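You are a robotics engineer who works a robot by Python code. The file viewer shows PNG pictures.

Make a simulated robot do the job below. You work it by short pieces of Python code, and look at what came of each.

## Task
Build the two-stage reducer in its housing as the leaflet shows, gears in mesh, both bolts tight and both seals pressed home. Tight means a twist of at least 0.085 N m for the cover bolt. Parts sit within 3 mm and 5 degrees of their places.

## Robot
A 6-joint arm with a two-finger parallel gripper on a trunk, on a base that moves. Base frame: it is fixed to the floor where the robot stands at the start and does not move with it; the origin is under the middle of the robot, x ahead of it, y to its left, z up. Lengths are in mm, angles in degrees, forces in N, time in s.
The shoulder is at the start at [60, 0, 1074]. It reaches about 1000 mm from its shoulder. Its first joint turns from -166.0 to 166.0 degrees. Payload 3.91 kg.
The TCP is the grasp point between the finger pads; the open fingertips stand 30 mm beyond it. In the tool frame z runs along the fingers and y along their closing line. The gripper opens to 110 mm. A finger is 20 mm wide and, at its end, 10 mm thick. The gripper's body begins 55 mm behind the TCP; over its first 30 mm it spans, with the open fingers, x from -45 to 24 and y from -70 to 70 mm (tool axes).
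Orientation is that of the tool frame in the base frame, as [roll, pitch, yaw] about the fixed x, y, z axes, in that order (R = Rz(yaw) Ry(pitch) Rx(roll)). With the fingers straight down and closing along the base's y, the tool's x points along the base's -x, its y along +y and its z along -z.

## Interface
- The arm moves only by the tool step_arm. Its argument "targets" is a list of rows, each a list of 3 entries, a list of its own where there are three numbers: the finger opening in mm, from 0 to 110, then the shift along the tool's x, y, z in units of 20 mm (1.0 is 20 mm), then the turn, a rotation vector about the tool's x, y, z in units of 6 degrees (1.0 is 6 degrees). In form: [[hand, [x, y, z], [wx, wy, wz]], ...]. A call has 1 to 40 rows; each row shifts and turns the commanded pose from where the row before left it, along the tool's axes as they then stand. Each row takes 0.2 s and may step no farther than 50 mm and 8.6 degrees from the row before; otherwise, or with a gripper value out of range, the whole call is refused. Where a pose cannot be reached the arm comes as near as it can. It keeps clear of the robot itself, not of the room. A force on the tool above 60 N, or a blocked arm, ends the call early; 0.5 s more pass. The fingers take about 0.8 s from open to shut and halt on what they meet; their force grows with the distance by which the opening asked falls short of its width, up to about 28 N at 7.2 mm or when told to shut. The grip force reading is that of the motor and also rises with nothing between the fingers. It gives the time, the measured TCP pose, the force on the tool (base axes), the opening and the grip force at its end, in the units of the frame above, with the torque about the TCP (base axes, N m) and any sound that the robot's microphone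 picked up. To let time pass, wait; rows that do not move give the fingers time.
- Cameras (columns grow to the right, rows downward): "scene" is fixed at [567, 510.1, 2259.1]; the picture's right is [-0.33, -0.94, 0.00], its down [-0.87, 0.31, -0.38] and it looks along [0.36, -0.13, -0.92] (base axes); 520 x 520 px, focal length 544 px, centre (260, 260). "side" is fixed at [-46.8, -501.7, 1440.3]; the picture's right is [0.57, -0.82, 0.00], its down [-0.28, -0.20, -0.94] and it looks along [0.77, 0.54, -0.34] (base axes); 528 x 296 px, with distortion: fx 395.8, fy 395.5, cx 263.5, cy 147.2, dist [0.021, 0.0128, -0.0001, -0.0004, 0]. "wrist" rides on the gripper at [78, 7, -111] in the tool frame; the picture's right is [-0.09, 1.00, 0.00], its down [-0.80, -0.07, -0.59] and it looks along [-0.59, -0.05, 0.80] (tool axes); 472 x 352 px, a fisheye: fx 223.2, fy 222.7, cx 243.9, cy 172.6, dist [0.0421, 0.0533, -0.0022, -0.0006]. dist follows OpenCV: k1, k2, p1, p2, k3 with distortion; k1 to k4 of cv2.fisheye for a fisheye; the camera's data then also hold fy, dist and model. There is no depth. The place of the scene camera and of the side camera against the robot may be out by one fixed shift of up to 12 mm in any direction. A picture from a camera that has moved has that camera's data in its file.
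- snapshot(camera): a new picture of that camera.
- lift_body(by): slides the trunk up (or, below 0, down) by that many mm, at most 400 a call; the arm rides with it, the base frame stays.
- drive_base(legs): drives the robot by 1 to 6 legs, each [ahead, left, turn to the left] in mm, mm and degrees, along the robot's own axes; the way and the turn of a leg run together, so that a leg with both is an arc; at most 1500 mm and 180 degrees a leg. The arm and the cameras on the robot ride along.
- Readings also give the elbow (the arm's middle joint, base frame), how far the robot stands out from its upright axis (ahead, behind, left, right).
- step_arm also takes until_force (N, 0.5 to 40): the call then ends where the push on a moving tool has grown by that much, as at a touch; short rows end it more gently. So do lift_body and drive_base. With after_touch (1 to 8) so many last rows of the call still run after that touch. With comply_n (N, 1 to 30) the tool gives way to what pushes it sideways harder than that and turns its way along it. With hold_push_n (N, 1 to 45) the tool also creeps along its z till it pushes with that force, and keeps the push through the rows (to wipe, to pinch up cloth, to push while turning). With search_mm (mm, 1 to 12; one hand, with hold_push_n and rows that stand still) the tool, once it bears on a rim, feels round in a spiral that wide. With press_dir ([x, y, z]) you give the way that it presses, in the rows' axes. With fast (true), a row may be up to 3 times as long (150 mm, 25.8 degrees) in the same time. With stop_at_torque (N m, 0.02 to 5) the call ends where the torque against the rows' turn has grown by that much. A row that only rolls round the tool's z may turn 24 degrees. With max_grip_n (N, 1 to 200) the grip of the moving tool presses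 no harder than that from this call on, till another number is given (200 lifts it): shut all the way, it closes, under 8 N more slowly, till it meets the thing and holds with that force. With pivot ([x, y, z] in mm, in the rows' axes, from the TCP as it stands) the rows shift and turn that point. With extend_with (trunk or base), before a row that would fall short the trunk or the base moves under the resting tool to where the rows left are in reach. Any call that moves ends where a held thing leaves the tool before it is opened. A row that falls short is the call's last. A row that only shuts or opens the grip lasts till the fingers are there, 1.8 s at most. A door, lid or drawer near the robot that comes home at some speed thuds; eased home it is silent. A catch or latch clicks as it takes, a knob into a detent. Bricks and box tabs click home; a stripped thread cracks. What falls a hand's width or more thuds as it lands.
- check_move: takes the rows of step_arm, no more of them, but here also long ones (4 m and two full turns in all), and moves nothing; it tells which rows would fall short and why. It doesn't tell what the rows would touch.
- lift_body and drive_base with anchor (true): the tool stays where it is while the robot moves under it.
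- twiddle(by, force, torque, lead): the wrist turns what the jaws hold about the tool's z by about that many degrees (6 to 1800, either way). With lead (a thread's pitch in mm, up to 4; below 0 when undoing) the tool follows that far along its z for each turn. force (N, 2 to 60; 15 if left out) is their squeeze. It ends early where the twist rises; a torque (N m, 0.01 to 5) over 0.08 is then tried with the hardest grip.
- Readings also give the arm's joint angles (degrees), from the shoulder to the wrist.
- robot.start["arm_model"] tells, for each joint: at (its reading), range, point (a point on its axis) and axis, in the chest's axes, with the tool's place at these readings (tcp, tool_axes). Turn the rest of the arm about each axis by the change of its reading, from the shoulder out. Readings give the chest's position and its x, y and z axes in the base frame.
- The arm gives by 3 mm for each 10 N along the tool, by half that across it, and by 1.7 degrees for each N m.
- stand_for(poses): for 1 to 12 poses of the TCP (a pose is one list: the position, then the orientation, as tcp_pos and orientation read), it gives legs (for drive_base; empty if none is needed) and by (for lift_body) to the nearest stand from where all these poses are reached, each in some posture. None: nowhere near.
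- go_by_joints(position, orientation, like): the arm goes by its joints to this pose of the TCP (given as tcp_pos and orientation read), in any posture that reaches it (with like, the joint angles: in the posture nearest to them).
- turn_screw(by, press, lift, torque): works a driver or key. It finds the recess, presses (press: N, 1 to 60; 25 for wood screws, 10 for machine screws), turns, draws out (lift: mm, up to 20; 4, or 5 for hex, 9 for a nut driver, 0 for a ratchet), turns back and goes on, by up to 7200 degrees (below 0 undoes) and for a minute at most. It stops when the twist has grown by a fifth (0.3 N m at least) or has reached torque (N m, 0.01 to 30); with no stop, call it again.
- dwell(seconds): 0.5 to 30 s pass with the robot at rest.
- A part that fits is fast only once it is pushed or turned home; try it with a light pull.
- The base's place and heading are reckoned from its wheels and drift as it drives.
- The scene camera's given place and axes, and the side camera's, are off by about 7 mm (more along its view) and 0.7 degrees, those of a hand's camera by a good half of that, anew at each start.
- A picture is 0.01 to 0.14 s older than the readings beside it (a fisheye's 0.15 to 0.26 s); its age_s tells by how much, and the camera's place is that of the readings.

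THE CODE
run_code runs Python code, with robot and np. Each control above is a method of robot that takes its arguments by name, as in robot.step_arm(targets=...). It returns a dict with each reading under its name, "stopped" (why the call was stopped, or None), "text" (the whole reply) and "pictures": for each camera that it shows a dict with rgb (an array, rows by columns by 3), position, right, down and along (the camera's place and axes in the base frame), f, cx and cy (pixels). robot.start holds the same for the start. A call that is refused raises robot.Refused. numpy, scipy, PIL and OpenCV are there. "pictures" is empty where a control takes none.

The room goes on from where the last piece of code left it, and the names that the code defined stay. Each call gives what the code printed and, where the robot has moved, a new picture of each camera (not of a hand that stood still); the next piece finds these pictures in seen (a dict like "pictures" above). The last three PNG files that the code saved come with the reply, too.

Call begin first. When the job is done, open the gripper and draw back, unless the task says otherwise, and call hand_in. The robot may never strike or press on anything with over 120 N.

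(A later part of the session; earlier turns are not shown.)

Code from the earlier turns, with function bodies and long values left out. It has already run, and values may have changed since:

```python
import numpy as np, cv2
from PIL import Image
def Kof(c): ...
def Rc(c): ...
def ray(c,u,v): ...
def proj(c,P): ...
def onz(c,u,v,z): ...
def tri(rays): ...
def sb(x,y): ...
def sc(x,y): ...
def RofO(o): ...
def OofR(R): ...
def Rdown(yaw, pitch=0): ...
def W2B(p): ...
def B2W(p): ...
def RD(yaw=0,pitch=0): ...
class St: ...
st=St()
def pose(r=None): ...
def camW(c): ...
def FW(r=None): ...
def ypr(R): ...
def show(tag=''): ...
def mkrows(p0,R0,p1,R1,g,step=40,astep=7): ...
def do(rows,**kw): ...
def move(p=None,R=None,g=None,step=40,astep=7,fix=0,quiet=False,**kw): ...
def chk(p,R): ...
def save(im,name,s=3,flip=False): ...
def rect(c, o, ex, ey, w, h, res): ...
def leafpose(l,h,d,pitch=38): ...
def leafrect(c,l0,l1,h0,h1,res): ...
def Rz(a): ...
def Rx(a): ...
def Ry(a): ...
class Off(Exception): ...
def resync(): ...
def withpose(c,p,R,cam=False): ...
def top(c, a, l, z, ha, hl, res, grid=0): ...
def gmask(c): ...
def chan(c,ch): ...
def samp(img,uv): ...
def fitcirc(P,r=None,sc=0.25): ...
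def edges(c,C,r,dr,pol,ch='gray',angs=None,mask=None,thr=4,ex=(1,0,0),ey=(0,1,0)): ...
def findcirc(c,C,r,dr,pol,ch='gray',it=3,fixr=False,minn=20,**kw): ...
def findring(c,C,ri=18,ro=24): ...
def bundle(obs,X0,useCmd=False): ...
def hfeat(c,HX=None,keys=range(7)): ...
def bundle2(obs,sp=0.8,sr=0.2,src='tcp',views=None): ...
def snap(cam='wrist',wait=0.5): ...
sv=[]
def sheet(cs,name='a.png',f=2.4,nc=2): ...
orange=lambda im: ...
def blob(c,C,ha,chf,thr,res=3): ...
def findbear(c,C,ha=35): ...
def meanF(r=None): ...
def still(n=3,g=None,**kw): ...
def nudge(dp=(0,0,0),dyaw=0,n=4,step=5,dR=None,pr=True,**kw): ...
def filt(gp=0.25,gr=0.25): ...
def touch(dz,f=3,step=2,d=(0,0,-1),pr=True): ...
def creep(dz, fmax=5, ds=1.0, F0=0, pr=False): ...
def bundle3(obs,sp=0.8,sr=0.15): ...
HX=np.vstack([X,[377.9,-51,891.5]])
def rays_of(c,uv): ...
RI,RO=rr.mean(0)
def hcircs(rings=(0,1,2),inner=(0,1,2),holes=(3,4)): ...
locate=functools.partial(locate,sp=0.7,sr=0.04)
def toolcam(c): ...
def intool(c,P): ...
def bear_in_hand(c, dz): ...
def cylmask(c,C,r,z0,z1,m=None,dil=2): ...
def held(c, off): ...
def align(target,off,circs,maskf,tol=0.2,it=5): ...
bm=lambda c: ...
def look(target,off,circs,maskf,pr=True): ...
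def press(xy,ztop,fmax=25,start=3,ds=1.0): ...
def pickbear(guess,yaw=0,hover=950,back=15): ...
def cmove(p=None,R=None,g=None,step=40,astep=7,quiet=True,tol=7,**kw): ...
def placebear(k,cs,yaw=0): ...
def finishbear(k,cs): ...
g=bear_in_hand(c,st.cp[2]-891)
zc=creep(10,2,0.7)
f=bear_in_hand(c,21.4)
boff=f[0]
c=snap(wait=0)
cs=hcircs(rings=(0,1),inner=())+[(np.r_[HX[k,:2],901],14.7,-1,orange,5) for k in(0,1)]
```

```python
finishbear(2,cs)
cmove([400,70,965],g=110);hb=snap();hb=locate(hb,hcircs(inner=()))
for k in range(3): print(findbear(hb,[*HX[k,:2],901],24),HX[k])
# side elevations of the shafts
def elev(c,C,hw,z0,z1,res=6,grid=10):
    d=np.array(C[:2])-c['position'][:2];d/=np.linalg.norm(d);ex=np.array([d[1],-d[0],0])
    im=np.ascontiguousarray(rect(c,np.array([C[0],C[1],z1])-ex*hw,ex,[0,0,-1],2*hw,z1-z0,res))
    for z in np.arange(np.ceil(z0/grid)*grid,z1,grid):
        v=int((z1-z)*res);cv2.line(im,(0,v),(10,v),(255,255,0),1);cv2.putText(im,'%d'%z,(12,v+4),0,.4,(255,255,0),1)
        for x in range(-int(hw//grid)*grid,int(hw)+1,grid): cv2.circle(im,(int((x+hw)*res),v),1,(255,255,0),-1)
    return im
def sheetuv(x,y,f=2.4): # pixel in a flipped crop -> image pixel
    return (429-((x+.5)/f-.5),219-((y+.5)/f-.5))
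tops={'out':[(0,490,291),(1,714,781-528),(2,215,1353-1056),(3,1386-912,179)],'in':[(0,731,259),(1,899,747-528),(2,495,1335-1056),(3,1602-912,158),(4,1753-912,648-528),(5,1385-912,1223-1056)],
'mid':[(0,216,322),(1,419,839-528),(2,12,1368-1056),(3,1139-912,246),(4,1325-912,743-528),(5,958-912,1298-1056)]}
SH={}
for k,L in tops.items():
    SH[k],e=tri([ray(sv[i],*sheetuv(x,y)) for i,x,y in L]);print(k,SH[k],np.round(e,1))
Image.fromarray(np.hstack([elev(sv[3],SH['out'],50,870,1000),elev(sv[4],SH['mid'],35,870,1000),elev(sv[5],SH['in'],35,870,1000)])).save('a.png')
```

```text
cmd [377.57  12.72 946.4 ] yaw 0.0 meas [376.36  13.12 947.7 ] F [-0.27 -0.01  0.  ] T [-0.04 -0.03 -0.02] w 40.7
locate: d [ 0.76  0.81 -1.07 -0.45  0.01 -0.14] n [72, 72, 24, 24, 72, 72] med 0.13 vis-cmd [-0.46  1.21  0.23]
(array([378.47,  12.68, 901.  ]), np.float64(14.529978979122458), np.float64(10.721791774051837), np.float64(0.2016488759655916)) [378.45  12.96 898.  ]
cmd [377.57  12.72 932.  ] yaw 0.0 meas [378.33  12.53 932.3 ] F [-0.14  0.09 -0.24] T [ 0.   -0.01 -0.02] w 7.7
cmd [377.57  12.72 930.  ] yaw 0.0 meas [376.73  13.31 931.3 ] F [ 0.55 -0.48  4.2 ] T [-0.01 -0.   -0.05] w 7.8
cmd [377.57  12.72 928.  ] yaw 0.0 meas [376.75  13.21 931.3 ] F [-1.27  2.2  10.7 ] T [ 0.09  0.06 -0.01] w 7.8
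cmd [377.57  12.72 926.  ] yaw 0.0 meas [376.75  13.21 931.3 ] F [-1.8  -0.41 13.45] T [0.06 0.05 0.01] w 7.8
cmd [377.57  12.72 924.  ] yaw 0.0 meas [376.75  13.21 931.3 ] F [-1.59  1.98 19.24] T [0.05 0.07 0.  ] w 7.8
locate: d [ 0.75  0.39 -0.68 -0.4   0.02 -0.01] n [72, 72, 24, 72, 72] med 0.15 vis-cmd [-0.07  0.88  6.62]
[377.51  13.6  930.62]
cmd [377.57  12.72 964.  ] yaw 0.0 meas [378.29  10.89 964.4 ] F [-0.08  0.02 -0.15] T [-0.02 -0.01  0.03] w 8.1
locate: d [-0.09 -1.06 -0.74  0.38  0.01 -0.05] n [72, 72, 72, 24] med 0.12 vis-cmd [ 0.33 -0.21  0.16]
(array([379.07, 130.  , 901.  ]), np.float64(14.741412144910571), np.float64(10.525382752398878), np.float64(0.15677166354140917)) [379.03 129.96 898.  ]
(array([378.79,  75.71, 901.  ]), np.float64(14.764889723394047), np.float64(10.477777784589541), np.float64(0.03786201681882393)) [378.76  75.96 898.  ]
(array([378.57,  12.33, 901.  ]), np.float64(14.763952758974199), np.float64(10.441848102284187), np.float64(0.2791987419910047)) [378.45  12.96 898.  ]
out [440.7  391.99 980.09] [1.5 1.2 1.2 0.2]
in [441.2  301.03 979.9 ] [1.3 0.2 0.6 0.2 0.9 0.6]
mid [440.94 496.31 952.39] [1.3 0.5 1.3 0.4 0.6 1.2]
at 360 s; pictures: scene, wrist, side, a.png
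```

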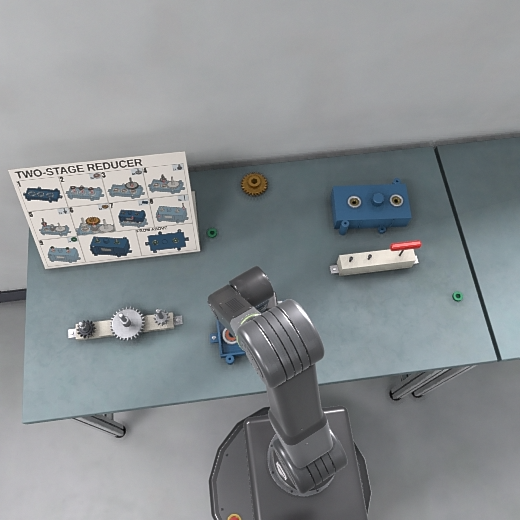

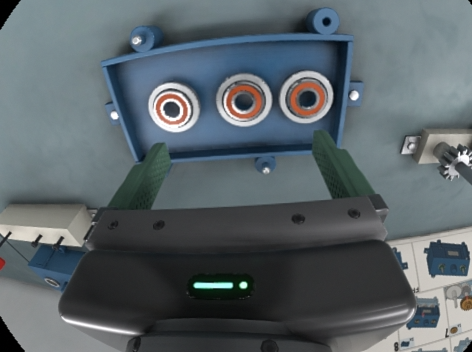

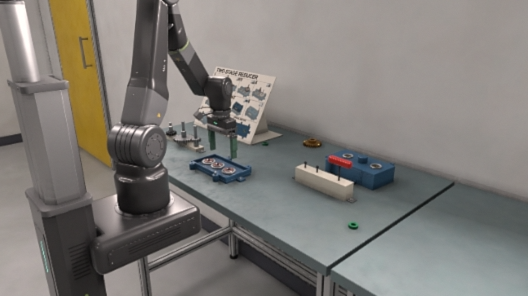

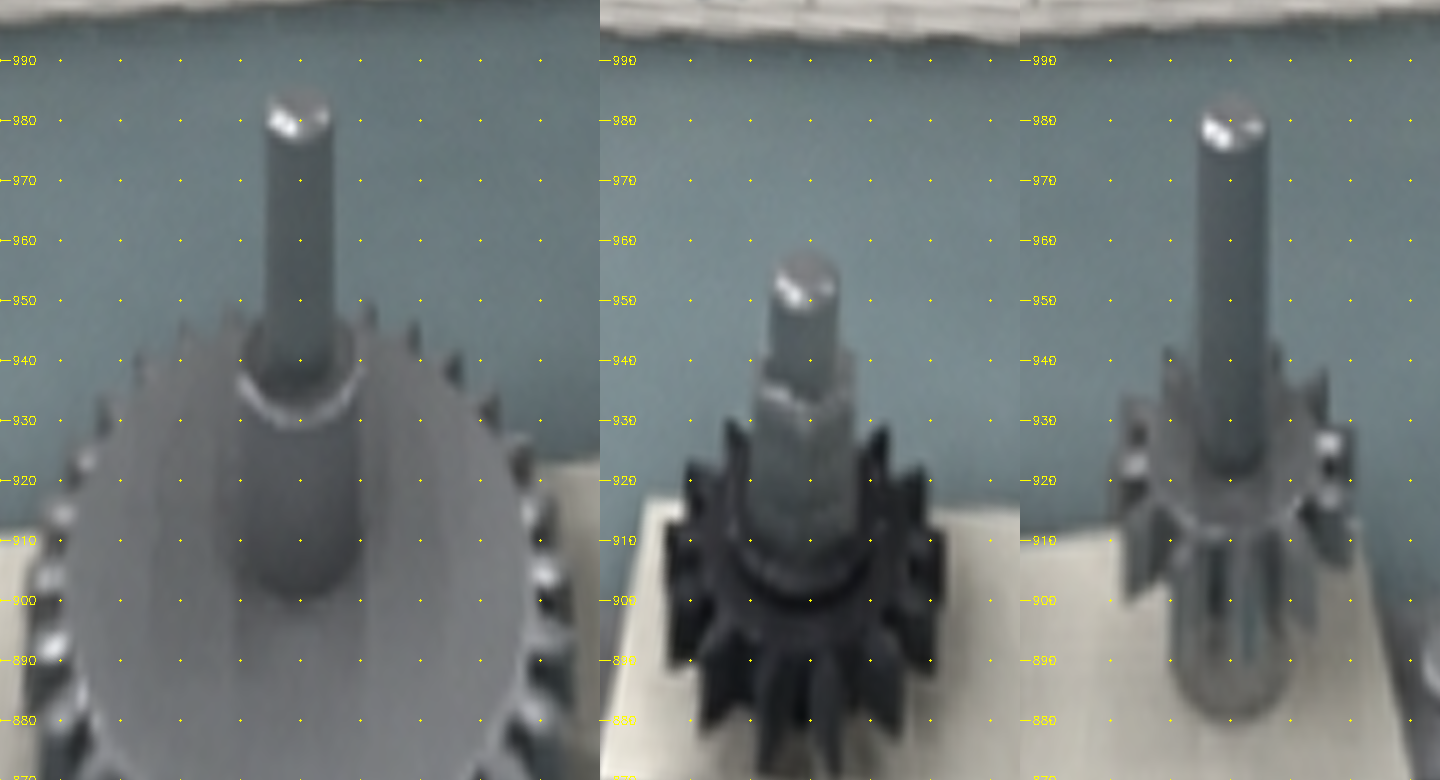

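```python
ims=[top(sv[i],441,392,910,52,52,5.5,10) for i in (0,1,2,3)]
cmove([430,200,1030],g=50);cmove([460,392,1020]);c=snap();ims.append(top(c,441,392,910,52,52,5.5,10));ov=[c]
cmove([441,392,1020]);c=snap();ims.append(top(c,441,392,910,52,52,5.5,10));ov.append(c)
Image.fromarray(np.vstack([np.hstack(ims[:3]),np.hstack(ims[3:])])).save('a.png')
p,e=tri([ray(sv[i],*sheetuv(x,y)) for i,x,y in [(2,536,1434-1056),(5,1445-912,1402-1056),(3,1621-912,322),(0,705,349)]]);print('rack corner',p,e)
```

```text
rack corner [420.31 276.65 892.58] [np.float64(1.324641447420878), np.float64(1.1805965352429633), np.float64(1.3427945044322809), np.float64(1.6667037728047713)]
at 366 s; pictures: scene, wrist, side, a.png
```

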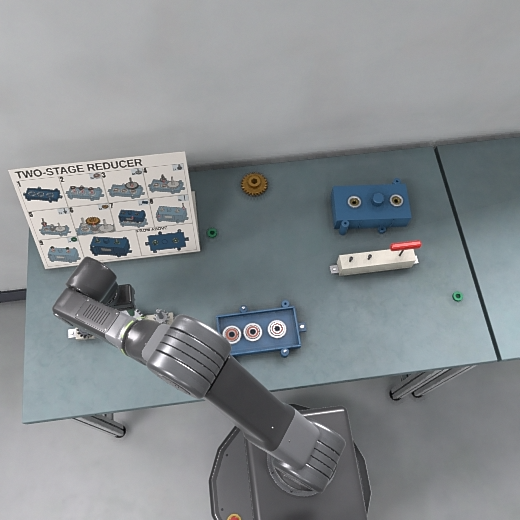

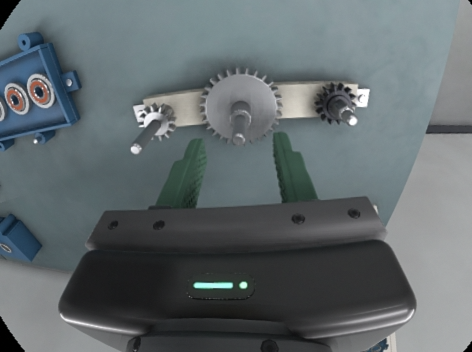

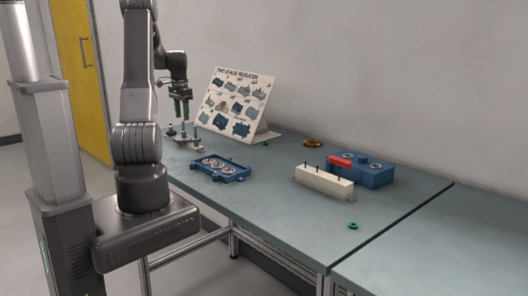

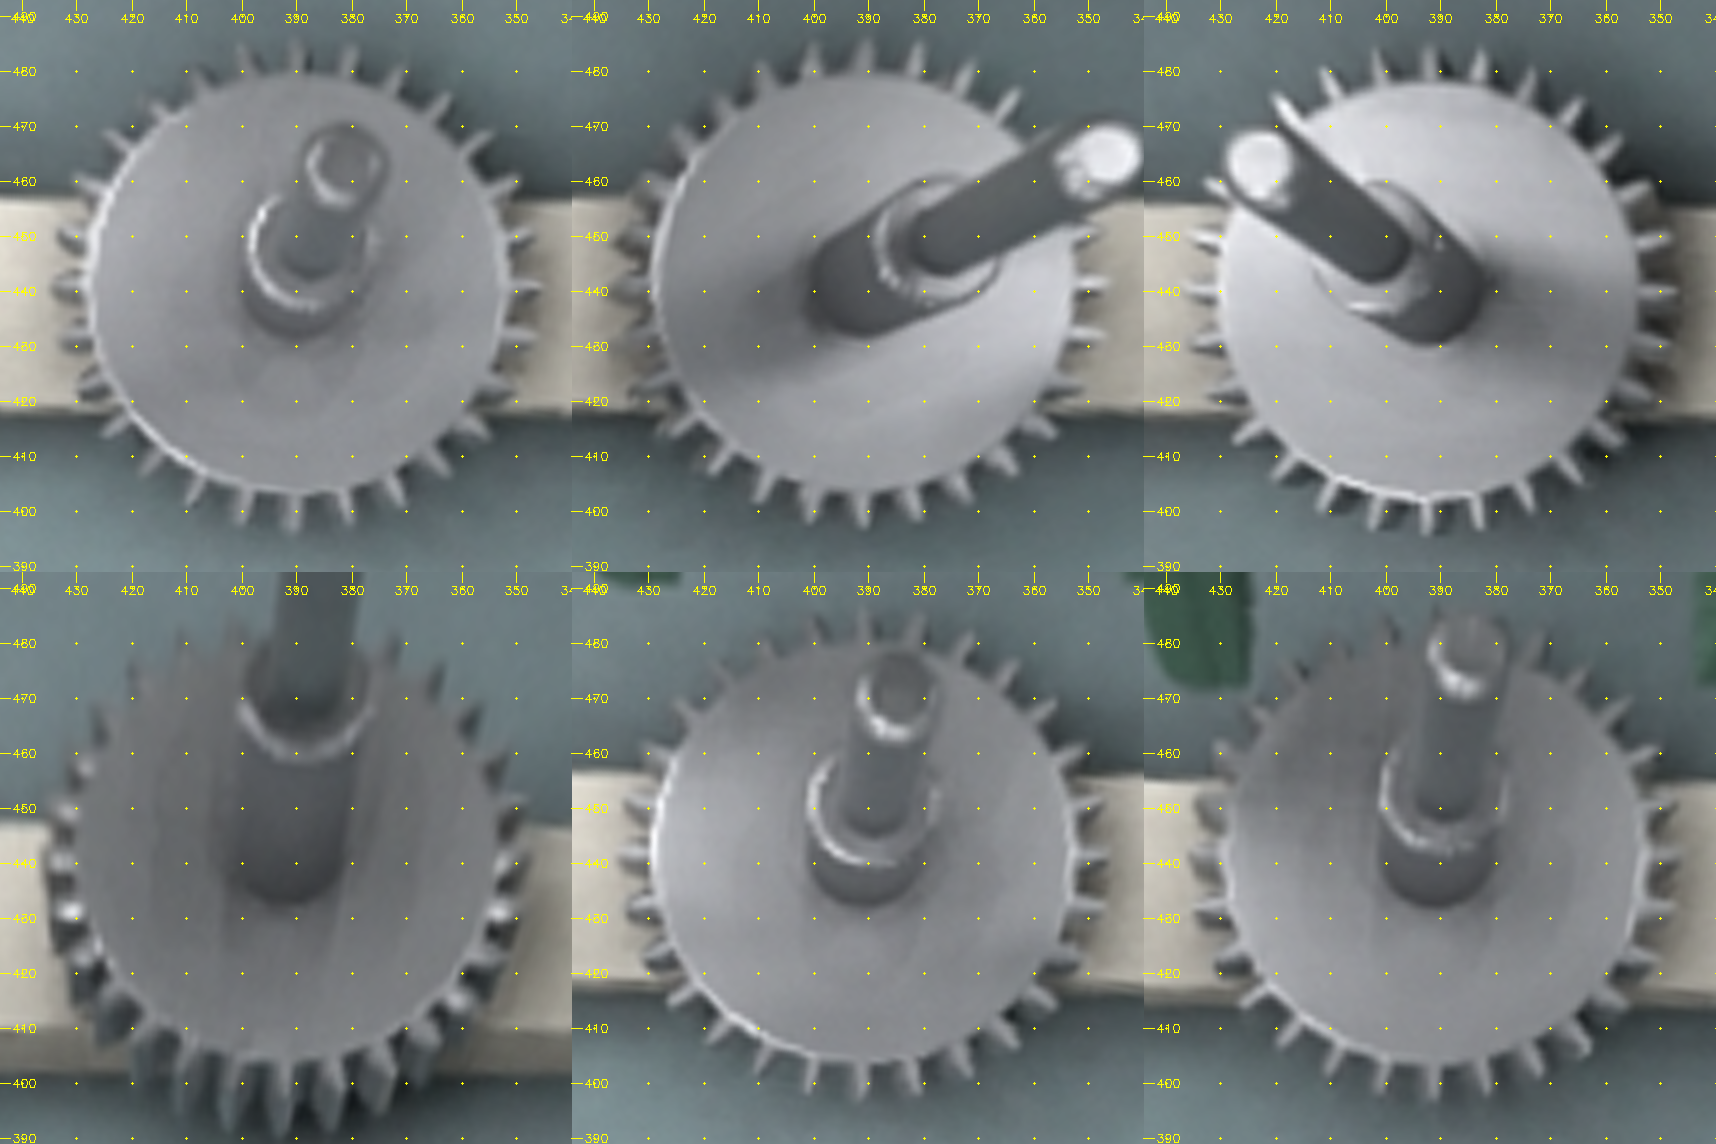

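```python
cmove([441.3,391.3,990],g=44,step=15);cmove([441.3,391.3,946],step=8);still(4);show()
c=snap(wait=0);og0=c
Image.fromarray(top(toolcam(c),0,0,-36.5,52,52,9,10)).save('a.png')
```

```text
p [440.62 389.6  946.6 ] ypr [-0.2 -0.2 -0.1] F [-0.08 -0.12 -0.4 ] T [0.01 0.   0.03] w 44.4 gf 0.1 stop None mean force: [0.07, 0.03, 0.07] | joints allow a turn about the tool's z of: [120.0, -220.0]
at 369 s; pictures: scene, wrist, side, a.png
```

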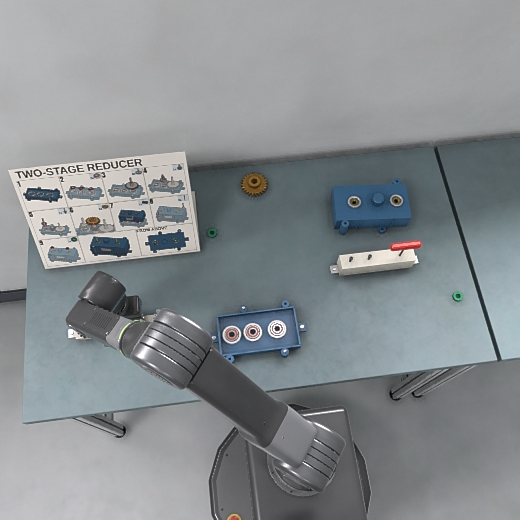

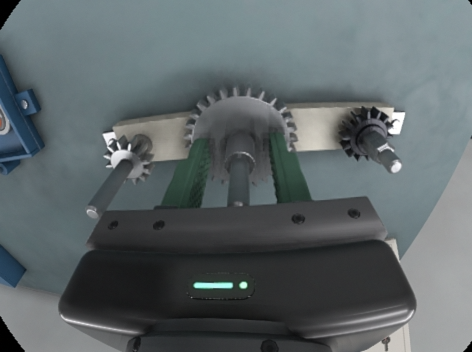

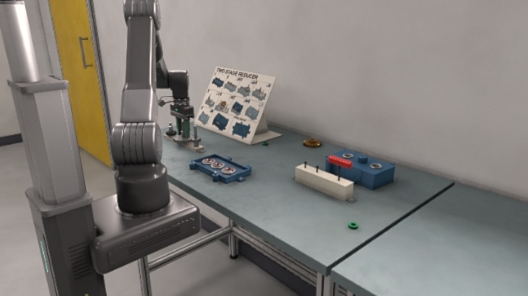

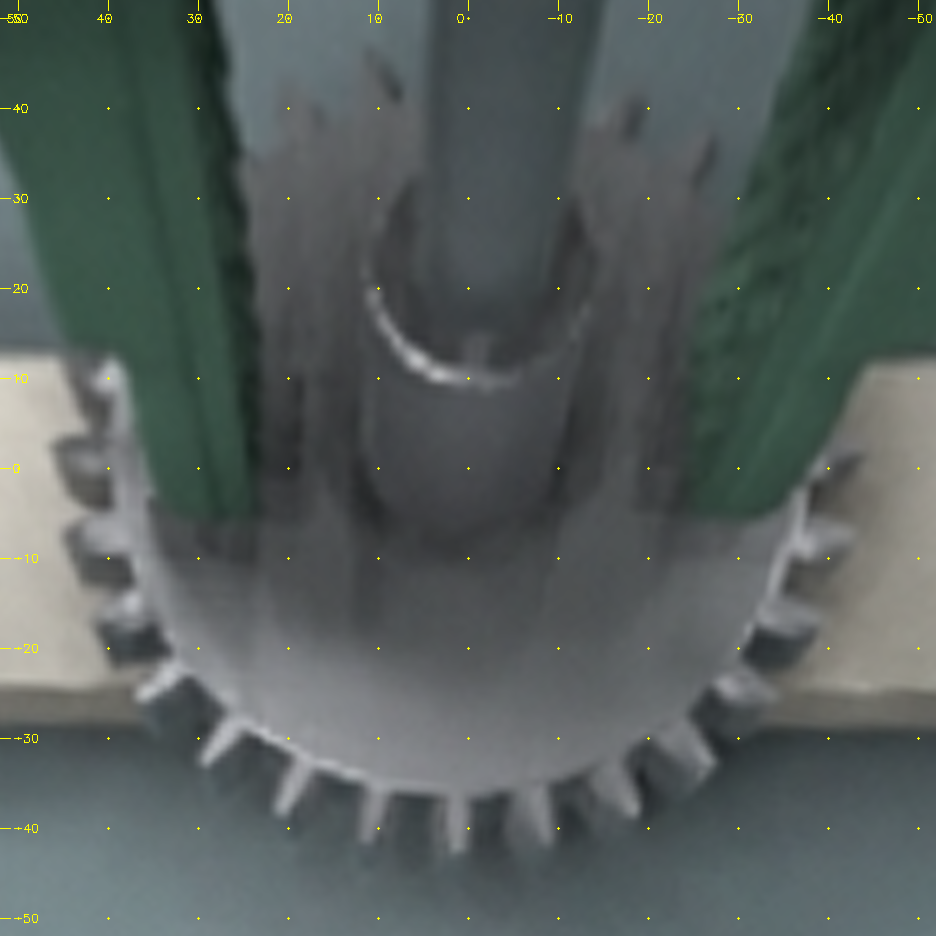

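```python
nudge([1.3,1.0,0]);still(8,g=0,max_grip_n=200);show();og1=snap(wait=0)
for i in range(4): nudge([0,0,4])
nudge([0,0,10]);og2=snap(wait=0)
Image.fromarray(np.hstack([top(toolcam(c),0,0,-36,52,52,7,10) for c in(og1,og2)])).save('a.png')
```

```text
cmd [442.6 392.3 946. ] yaw -0.0 meas [442.56 390.54 945.8 ] F [-0.04 -0.01  0.02] T [ 0.02  0.02 -0.07] w 44.4
 p [442.73 390.68 945.9 ] ypr [-0.1  0.2 -0.2] F [ 2.44 -0.39  2.8 ] T [ 0.01 -0.11  0.05] w 20.6 gf 28.1 stop None mean force: [1.11, -0.55, 1.78] | joints allow a turn about the tool's z of: [120.0, -220.0]
cmd [442.6 392.3 950. ] yaw -0.0 meas [441.72 390.16 947.1 ] F [ 0.33  0.   -6.66] T [ 0.01 -0.02 -0.02] w 20.6
cmd [442.6 392.3 954. ] yaw -0.0 meas [442.1  391.26 954.  ] F [ 0.46 -0.01 -5.95] T [-0.01 -0.01  0.01] w 20.6
cmd [442.6 392.3 958. ] yaw -0.0 meas [442.78 391.41 958.7 ] F [-0.29 -0.19 -6.22] T [-0.04 -0.01  0.01] w 20.6
cmd [442.6 392.3 962. ] yaw -0.0 meas [443.24 392.13 960.5 ] F [ 0.25 -0.22 -6.42] T [ 0.03  0.02 -0.02] w 20.6
cmd [442.6 392.3 972. ] yaw -0.0 meas [441.98 392.26 972.8 ] F [-0.18  0.07 -6.09] T [ 0.01 -0.02  0.  ] w 20.6
at 378 s; pictures: scene, wrist, side, a.png
```

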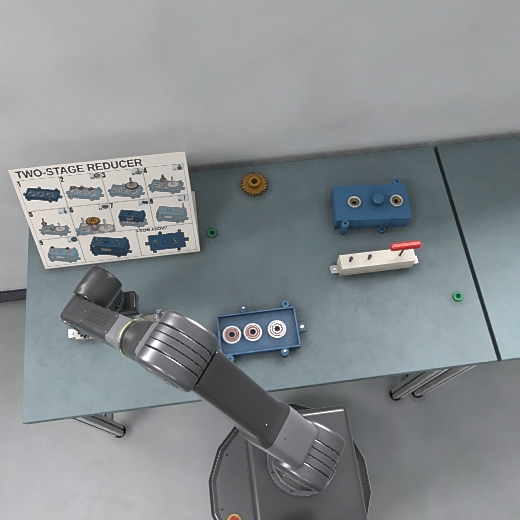

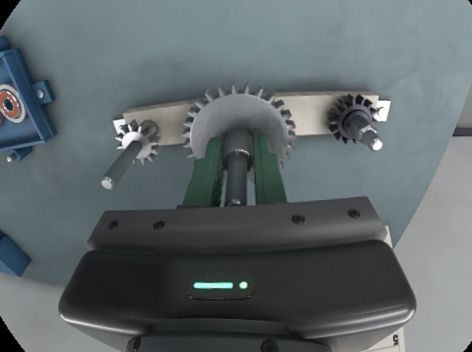

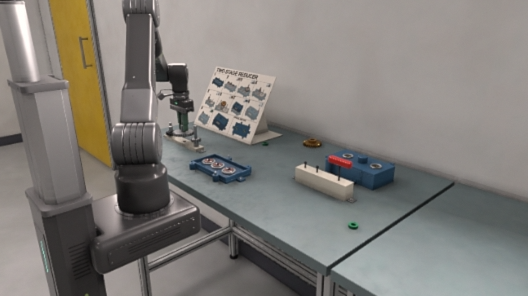

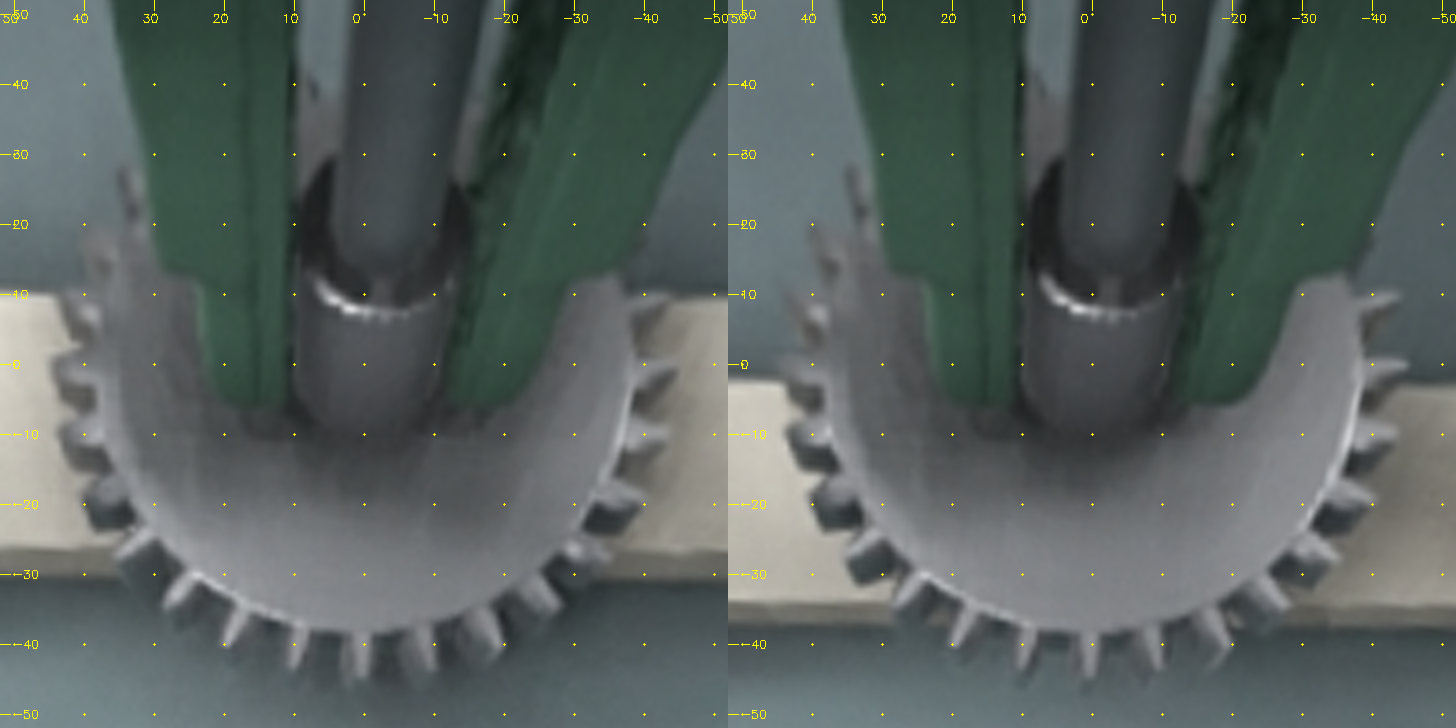

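```python
cmove([442,392,1000],step=10);cmove([365,392,1000],step=20);cmove([365,200,1000],step=25);cmove([HX[2,0],HX[2,1],1000],step=25);cmove([HX[2,0],HX[2,1],972],step=8);still(4)
def gm_out(c): return cylmask(toolcam(c),[0,0],46,-35,-50,cylmask(toolcam(c),[0,0],11,-50,-66))
def bcircs(ks): return [(HX[k],RO,-1,'r',15) for k in ks]+[(np.r_[HX[k,:2],901],14.7,-1,orange,5) for k in ks]+[(np.r_[HX[k,:2],901],10.5,1,orange,5) for k in ks]+[(HX[k],3.1,1,'b',10) for k in (3,4)]
cs=bcircs((0,1))
tip=np.array([0,0,-64.])
c,e,z=look(HX[2],tip,cs,gm_out)
Image.fromarray(top(toolcam(c),0,0,-36,52,52,7,10)).save('a.png')
sd=snap('side',0);Image.fromarray(sd['rgb'][110:200,180:290]).resize((1100,900),Image.LANCZOS).save('b.png')
```

```text
err [-1.42 -0.37] z of part 906.7 ypr [-0.03 -0.17 -0.52]
at 388 s; pictures: scene, wrist, side, a.png, b.png
```

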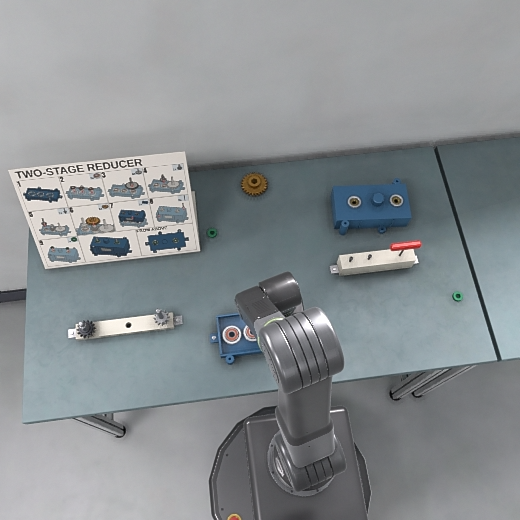

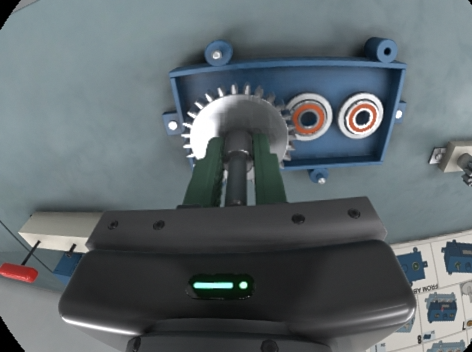

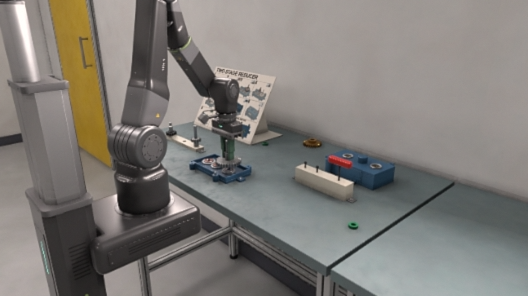

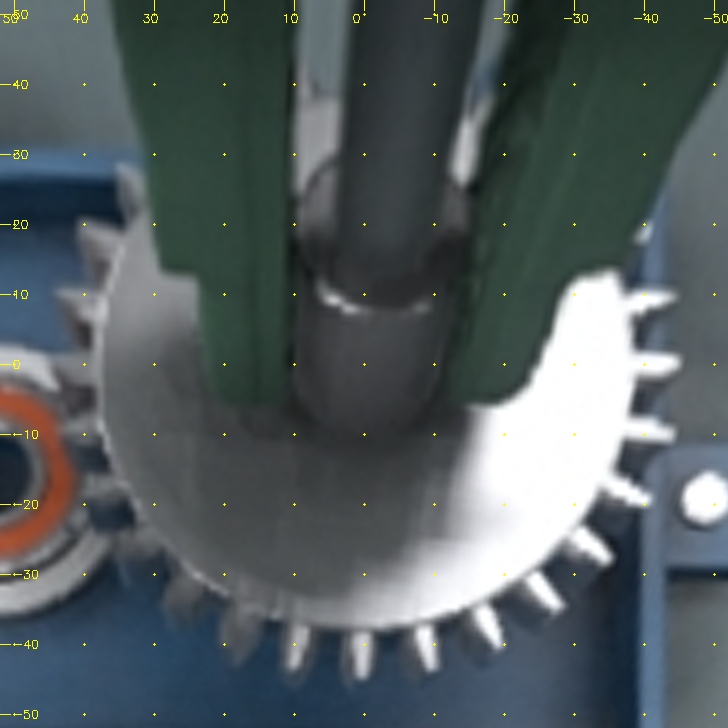

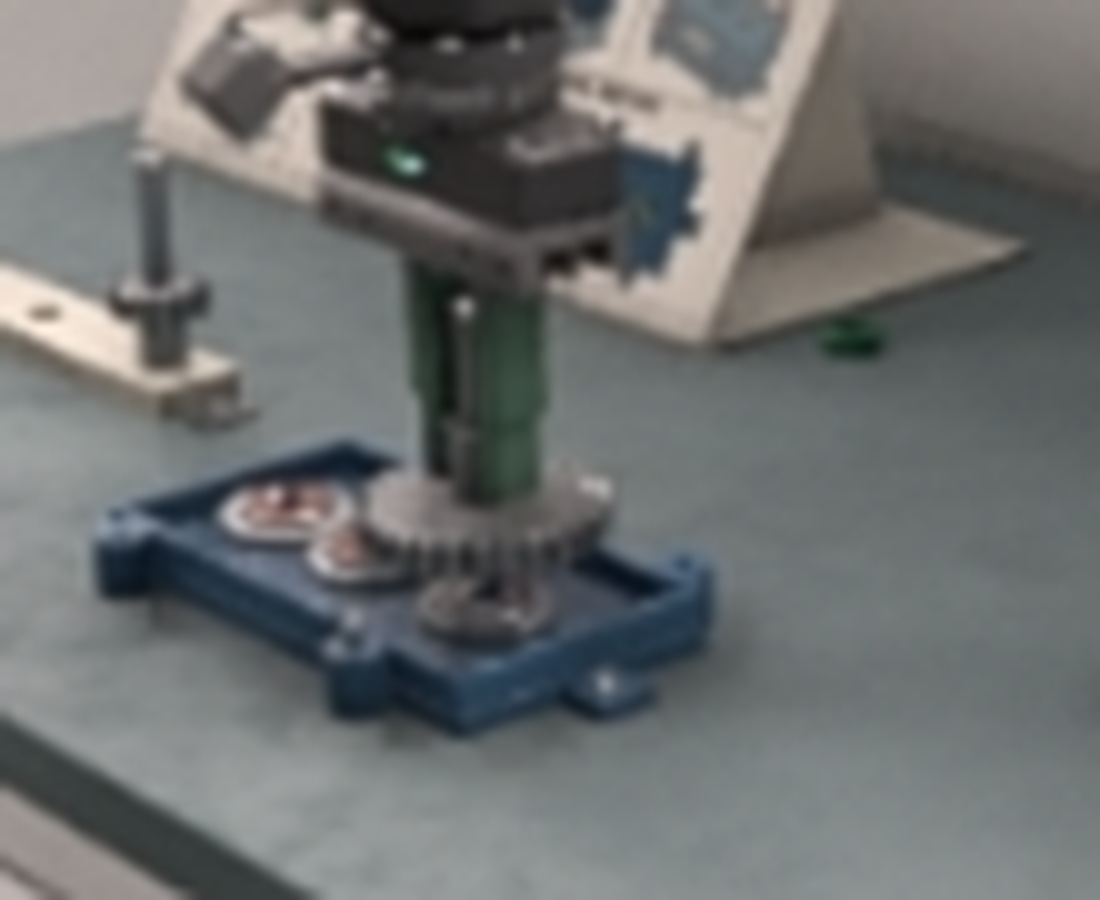

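```python
def servo(target,off,cs,maskf,zend,F0,dF=4,ds=0.8,gain=0.5,nmax=30,first=True):
    c,e,z=look(target,off,cs,maskf)
    if first: nudge([*e,-0.5],pr=False);c,e,z=look(target,off,cs,maskf)
    for i in range(nmax):
        F=nudge([*(e*gain),-ds],pr=False);c,e,z=look(target,off,cs,maskf,pr=False)
        print('cmdz %.1f'%st.cp[2],'err',e,'z %.1f'%z,'F',F,'T',FW()[1],*[l for l in st.r['text'].split('\n') if 'sound' in l or 'heard' in l])
        if F[2]-F0>dF or z<zend or np.hypot(*F[:2])>6: break
    return c,e,z,F
c,e,z,F=servo(HX[2],tip,cs,gm_out,888,-6.2,dF=5,ds=1)
```

```text
err [-1.44 -0.42] z of part 906.7 ypr [-0.04 -0.13 -0.65]
   err [-0.26 -0.01] z of part 905.9 ypr [-0.02 -0.2  -0.5 ]
cmdz 970.5 err [ 0.39 -0.19] z 906.2 F [-0.08  0.18 -6.37] T [ 0.07 -0.02 -0.03]
cmdz 969.5 err [ 0.38 -0.46] z 904.5 F [-0.17 -0.09 -6.11] T [-0.04 -0.04 -0.01]
cmdz 968.5 err [-0.03  0.33] z 903.7 F [-0.09 -0.32 -6.4 ] T [ 0.02  0.   -0.01]
cmdz 967.5 err [-0.3 -0.1] z 902.3 F [-0.02  0.06 -6.48] T [-0.   -0.03  0.  ]
cmdz 966.5 err [ 0.   -0.43] z 902.0 F [ 0.03 -0.28 -6.32] T [ 0.01 -0.04  0.  ]
cmdz 965.5 err [-0.42  0.02] z 900.2 F [ 0.12  0.23 -6.35] T [-0.03  0.   -0.02]
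cmdz 964.5 err [0.05 0.77] z 899.9 F [-0.19  0.06 -6.22] T [0.01 0.01 0.01]
cmdz 963.5 err [0.17 0.41] z 898.5 F [ 0.27  0.21 -6.02] T [ 0.03 -0.   -0.02]
cmdz 962.5 err [0.52 0.12] z 897.3 F [ 0.1  -0.07 -6.38] T [0.   0.   0.02]
cmdz 961.5 err [-0.48  0.03] z 896.3 F [ 0.5  -0.25 -5.31] T [-0.   -0.04  0.02]
cmdz 960.5 err [-0.45  0.04] z 896.4 F [ 0.56 -0.57 -5.75] T [-0.03 -0.05  0.  ]
cmdz 959.5 err [-0.68 -0.25] z 893.7 F [ 0.79 -0.29 -6.47] T [-0.04 -0.06 -0.01]
cmdz 958.5 err [-0.3  -0.01] z 893.3 F [ 0.52 -0.24 -5.98] T [-0.01 -0.02 -0.02]
cmdz 957.5 err [-0.18  0.3 ] z 893.2 F [ 2.68  0.19 -5.81] T [ 0.05 -0.14  0.  ]
cmdz 956.5 err [-0.2   0.04] z 891.8 F [ 3.08 -1.03 -5.39] T [-0.   -0.16  0.02]
cmdz 955.5 err [-0.22 -0.04] z 890.8 F [ 3.   -0.94 -5.37] T [-0.06 -0.2   0.01]
cmdz 954.5 err [-0.14  0.28] z 889.9 F [ 3.15  0.42 -5.59] T [ 0.02 -0.17  0.03]
cmdz 953.5 err [-0.19  0.07] z 889.0 F [ 3.09 -0.16 -5.57] T [-0.04 -0.16  0.04]
cmdz 952.5 err [-0.2  0.1] z 889.1 F [ 2.87  0.77 -2.93] T [ 0.06 -0.12 -0.01]
cmdz 951.5 err [-0.1   0.12] z 889.0 F [ 3.01 -1.12  0.32] T [-0.03 -0.12  0.04]
at 411 s; pictures: scene, wrist, side
```

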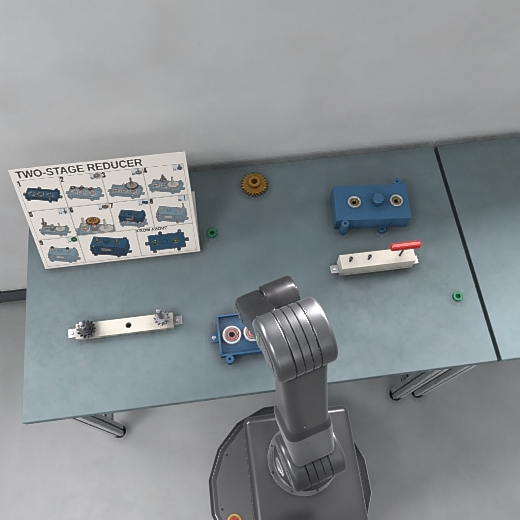

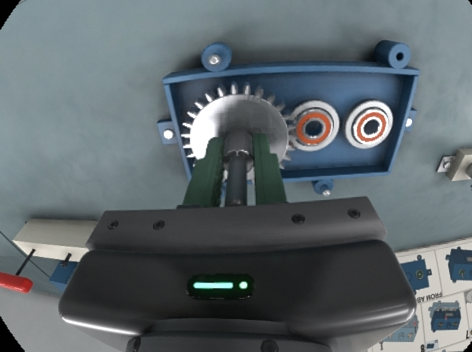

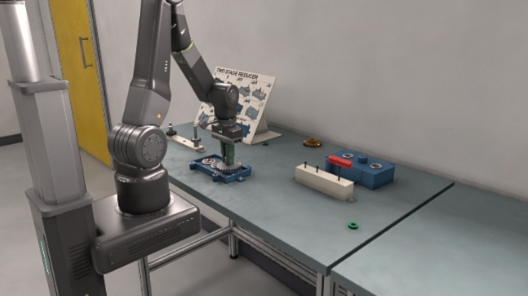

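```python
nudge([0.8,0,-2.5]);look(HX[2],tip,cs,gm_out);nudge([0,0,3])
still(5,g=44);show();nudge([0,0,80],step=10)
cmove([430,20,1030],g=110);c=snap();c=locate(c,bcircs((0,)));h1=c
cmove([420,70,1025]);c=snap();c=locate(c,bcircs((0,)));h2=c
Image.fromarray(np.hstack([top(c,378.5,35,917,60,75,6,10) for c in(h1,h2)])).save('a.png')
Image.fromarray(np.hstack([top(sv[1],441,496,910,30,30,10,10),top(sv[0],441,496,910,30,30,10,10),top(sv[1],441,496,940,30,30,10,10)])).save('b.png')
```

```text
cmd [376.54  13.05 949.  ] yaw -0.0 meas [376.57  12.66 953.6 ] F [2.65 0.66 8.4 ] T [ 0.06 -0.05  0.01] w 20.6
   err [-0.35  0.  ] z of part 888.7 ypr [-0.01  0.37 -0.4 ]
cmd [376.54  13.05 952.  ] yaw -0.0 meas [376.54  12.76 953.7 ] F [ 2.47 -1.04  2.28] T [-0.04 -0.09 -0.01] w 20.6
 p [376.22  13.3  953.4 ] ypr [-0.1  0.4 -0.3] F [-0.77  0.24 -0.5 ] T [-0.05 -0.02 -0.01] w 43.6 gf 0.0 stop None mean force: [0.21, -0.13, -0.69] | joints allow a turn about the tool's z of: [150.0, -180.0]
cmd [ 376.54   13.05 1032.  ] yaw -0.0 meas [ 376.49   13.46 1033.1 ] F [-0.22 -0.3   0.01] T [ 0.04 -0.02  0.04] w 43.6
locate: d [-0.45 -0.68  0.64 -0.01  0.   -0.04] n [72, 72, 72, 24] med 0.09 vis-cmd [ 1.27  0.52 -0.06]
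locate: d [ 0.71 -0.2   0.18 -0.01 -0.    0.  ] n [72, 72, 72, 11, 24] med 0.08 vis-cmd [0.65 0.83 0.88]
at 421 s; pictures: scene, wrist, side, a.png, b.png
```

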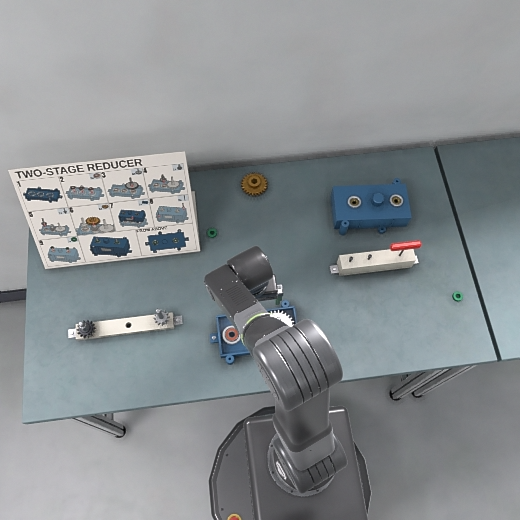

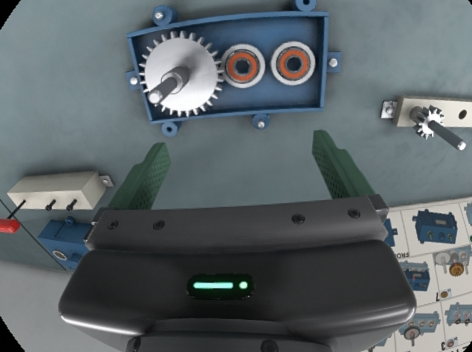

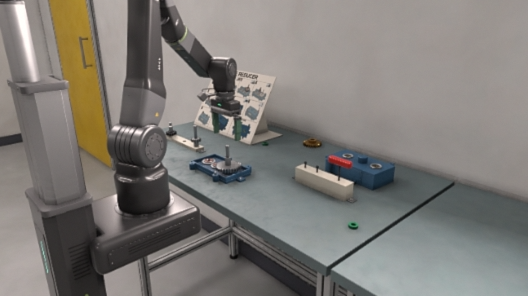

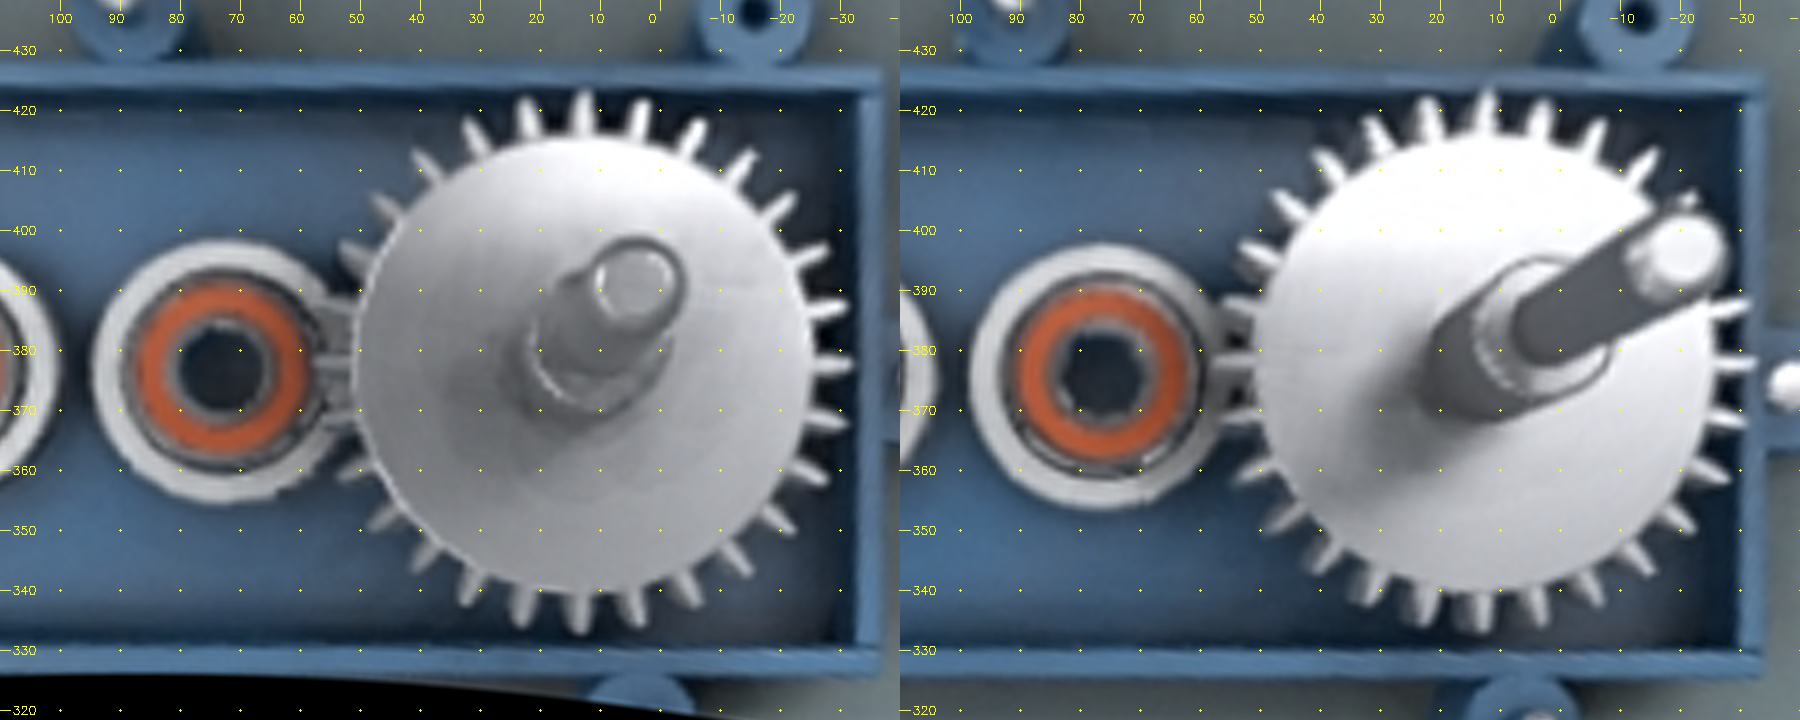

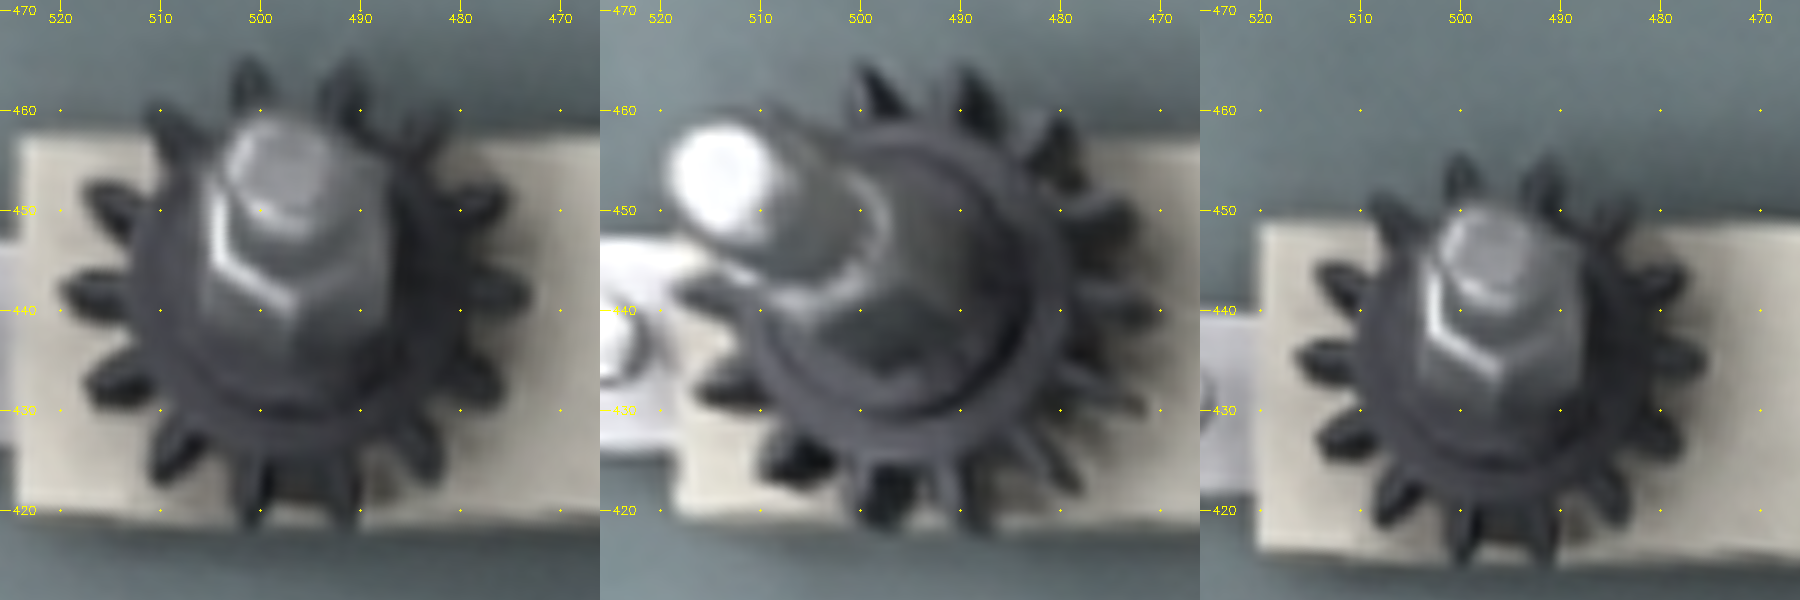

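```python
cmove([400,200,1040],g=40);cmove([441,496,1030]);cmove([441,496,975],step=12);still(3);c=snap(wait=0);a1=top(c,441,496,909.5,30,30,10,10)
cmove([441,496.3,948],step=6);still(4);show();c=snap(wait=0)
Image.fromarray(np.hstack([a1,top(toolcam(c),0,0,-38.5,30,30,10,10)])).save('a.png')
```

```text
p [440.35 496.54 947.4 ] ypr [-0.2  0.3 -0.1] F [ 0.82 -0.02  0.  ] T [-0.03  0.01  0.01] w 40.1 gf 0.0 stop None mean force: [-0.27, -0.16, -0.33] | joints allow a turn about the tool's z of: [110.0, -230.0]
at 431 s; pictures: scene, wrist, side, a.png
```

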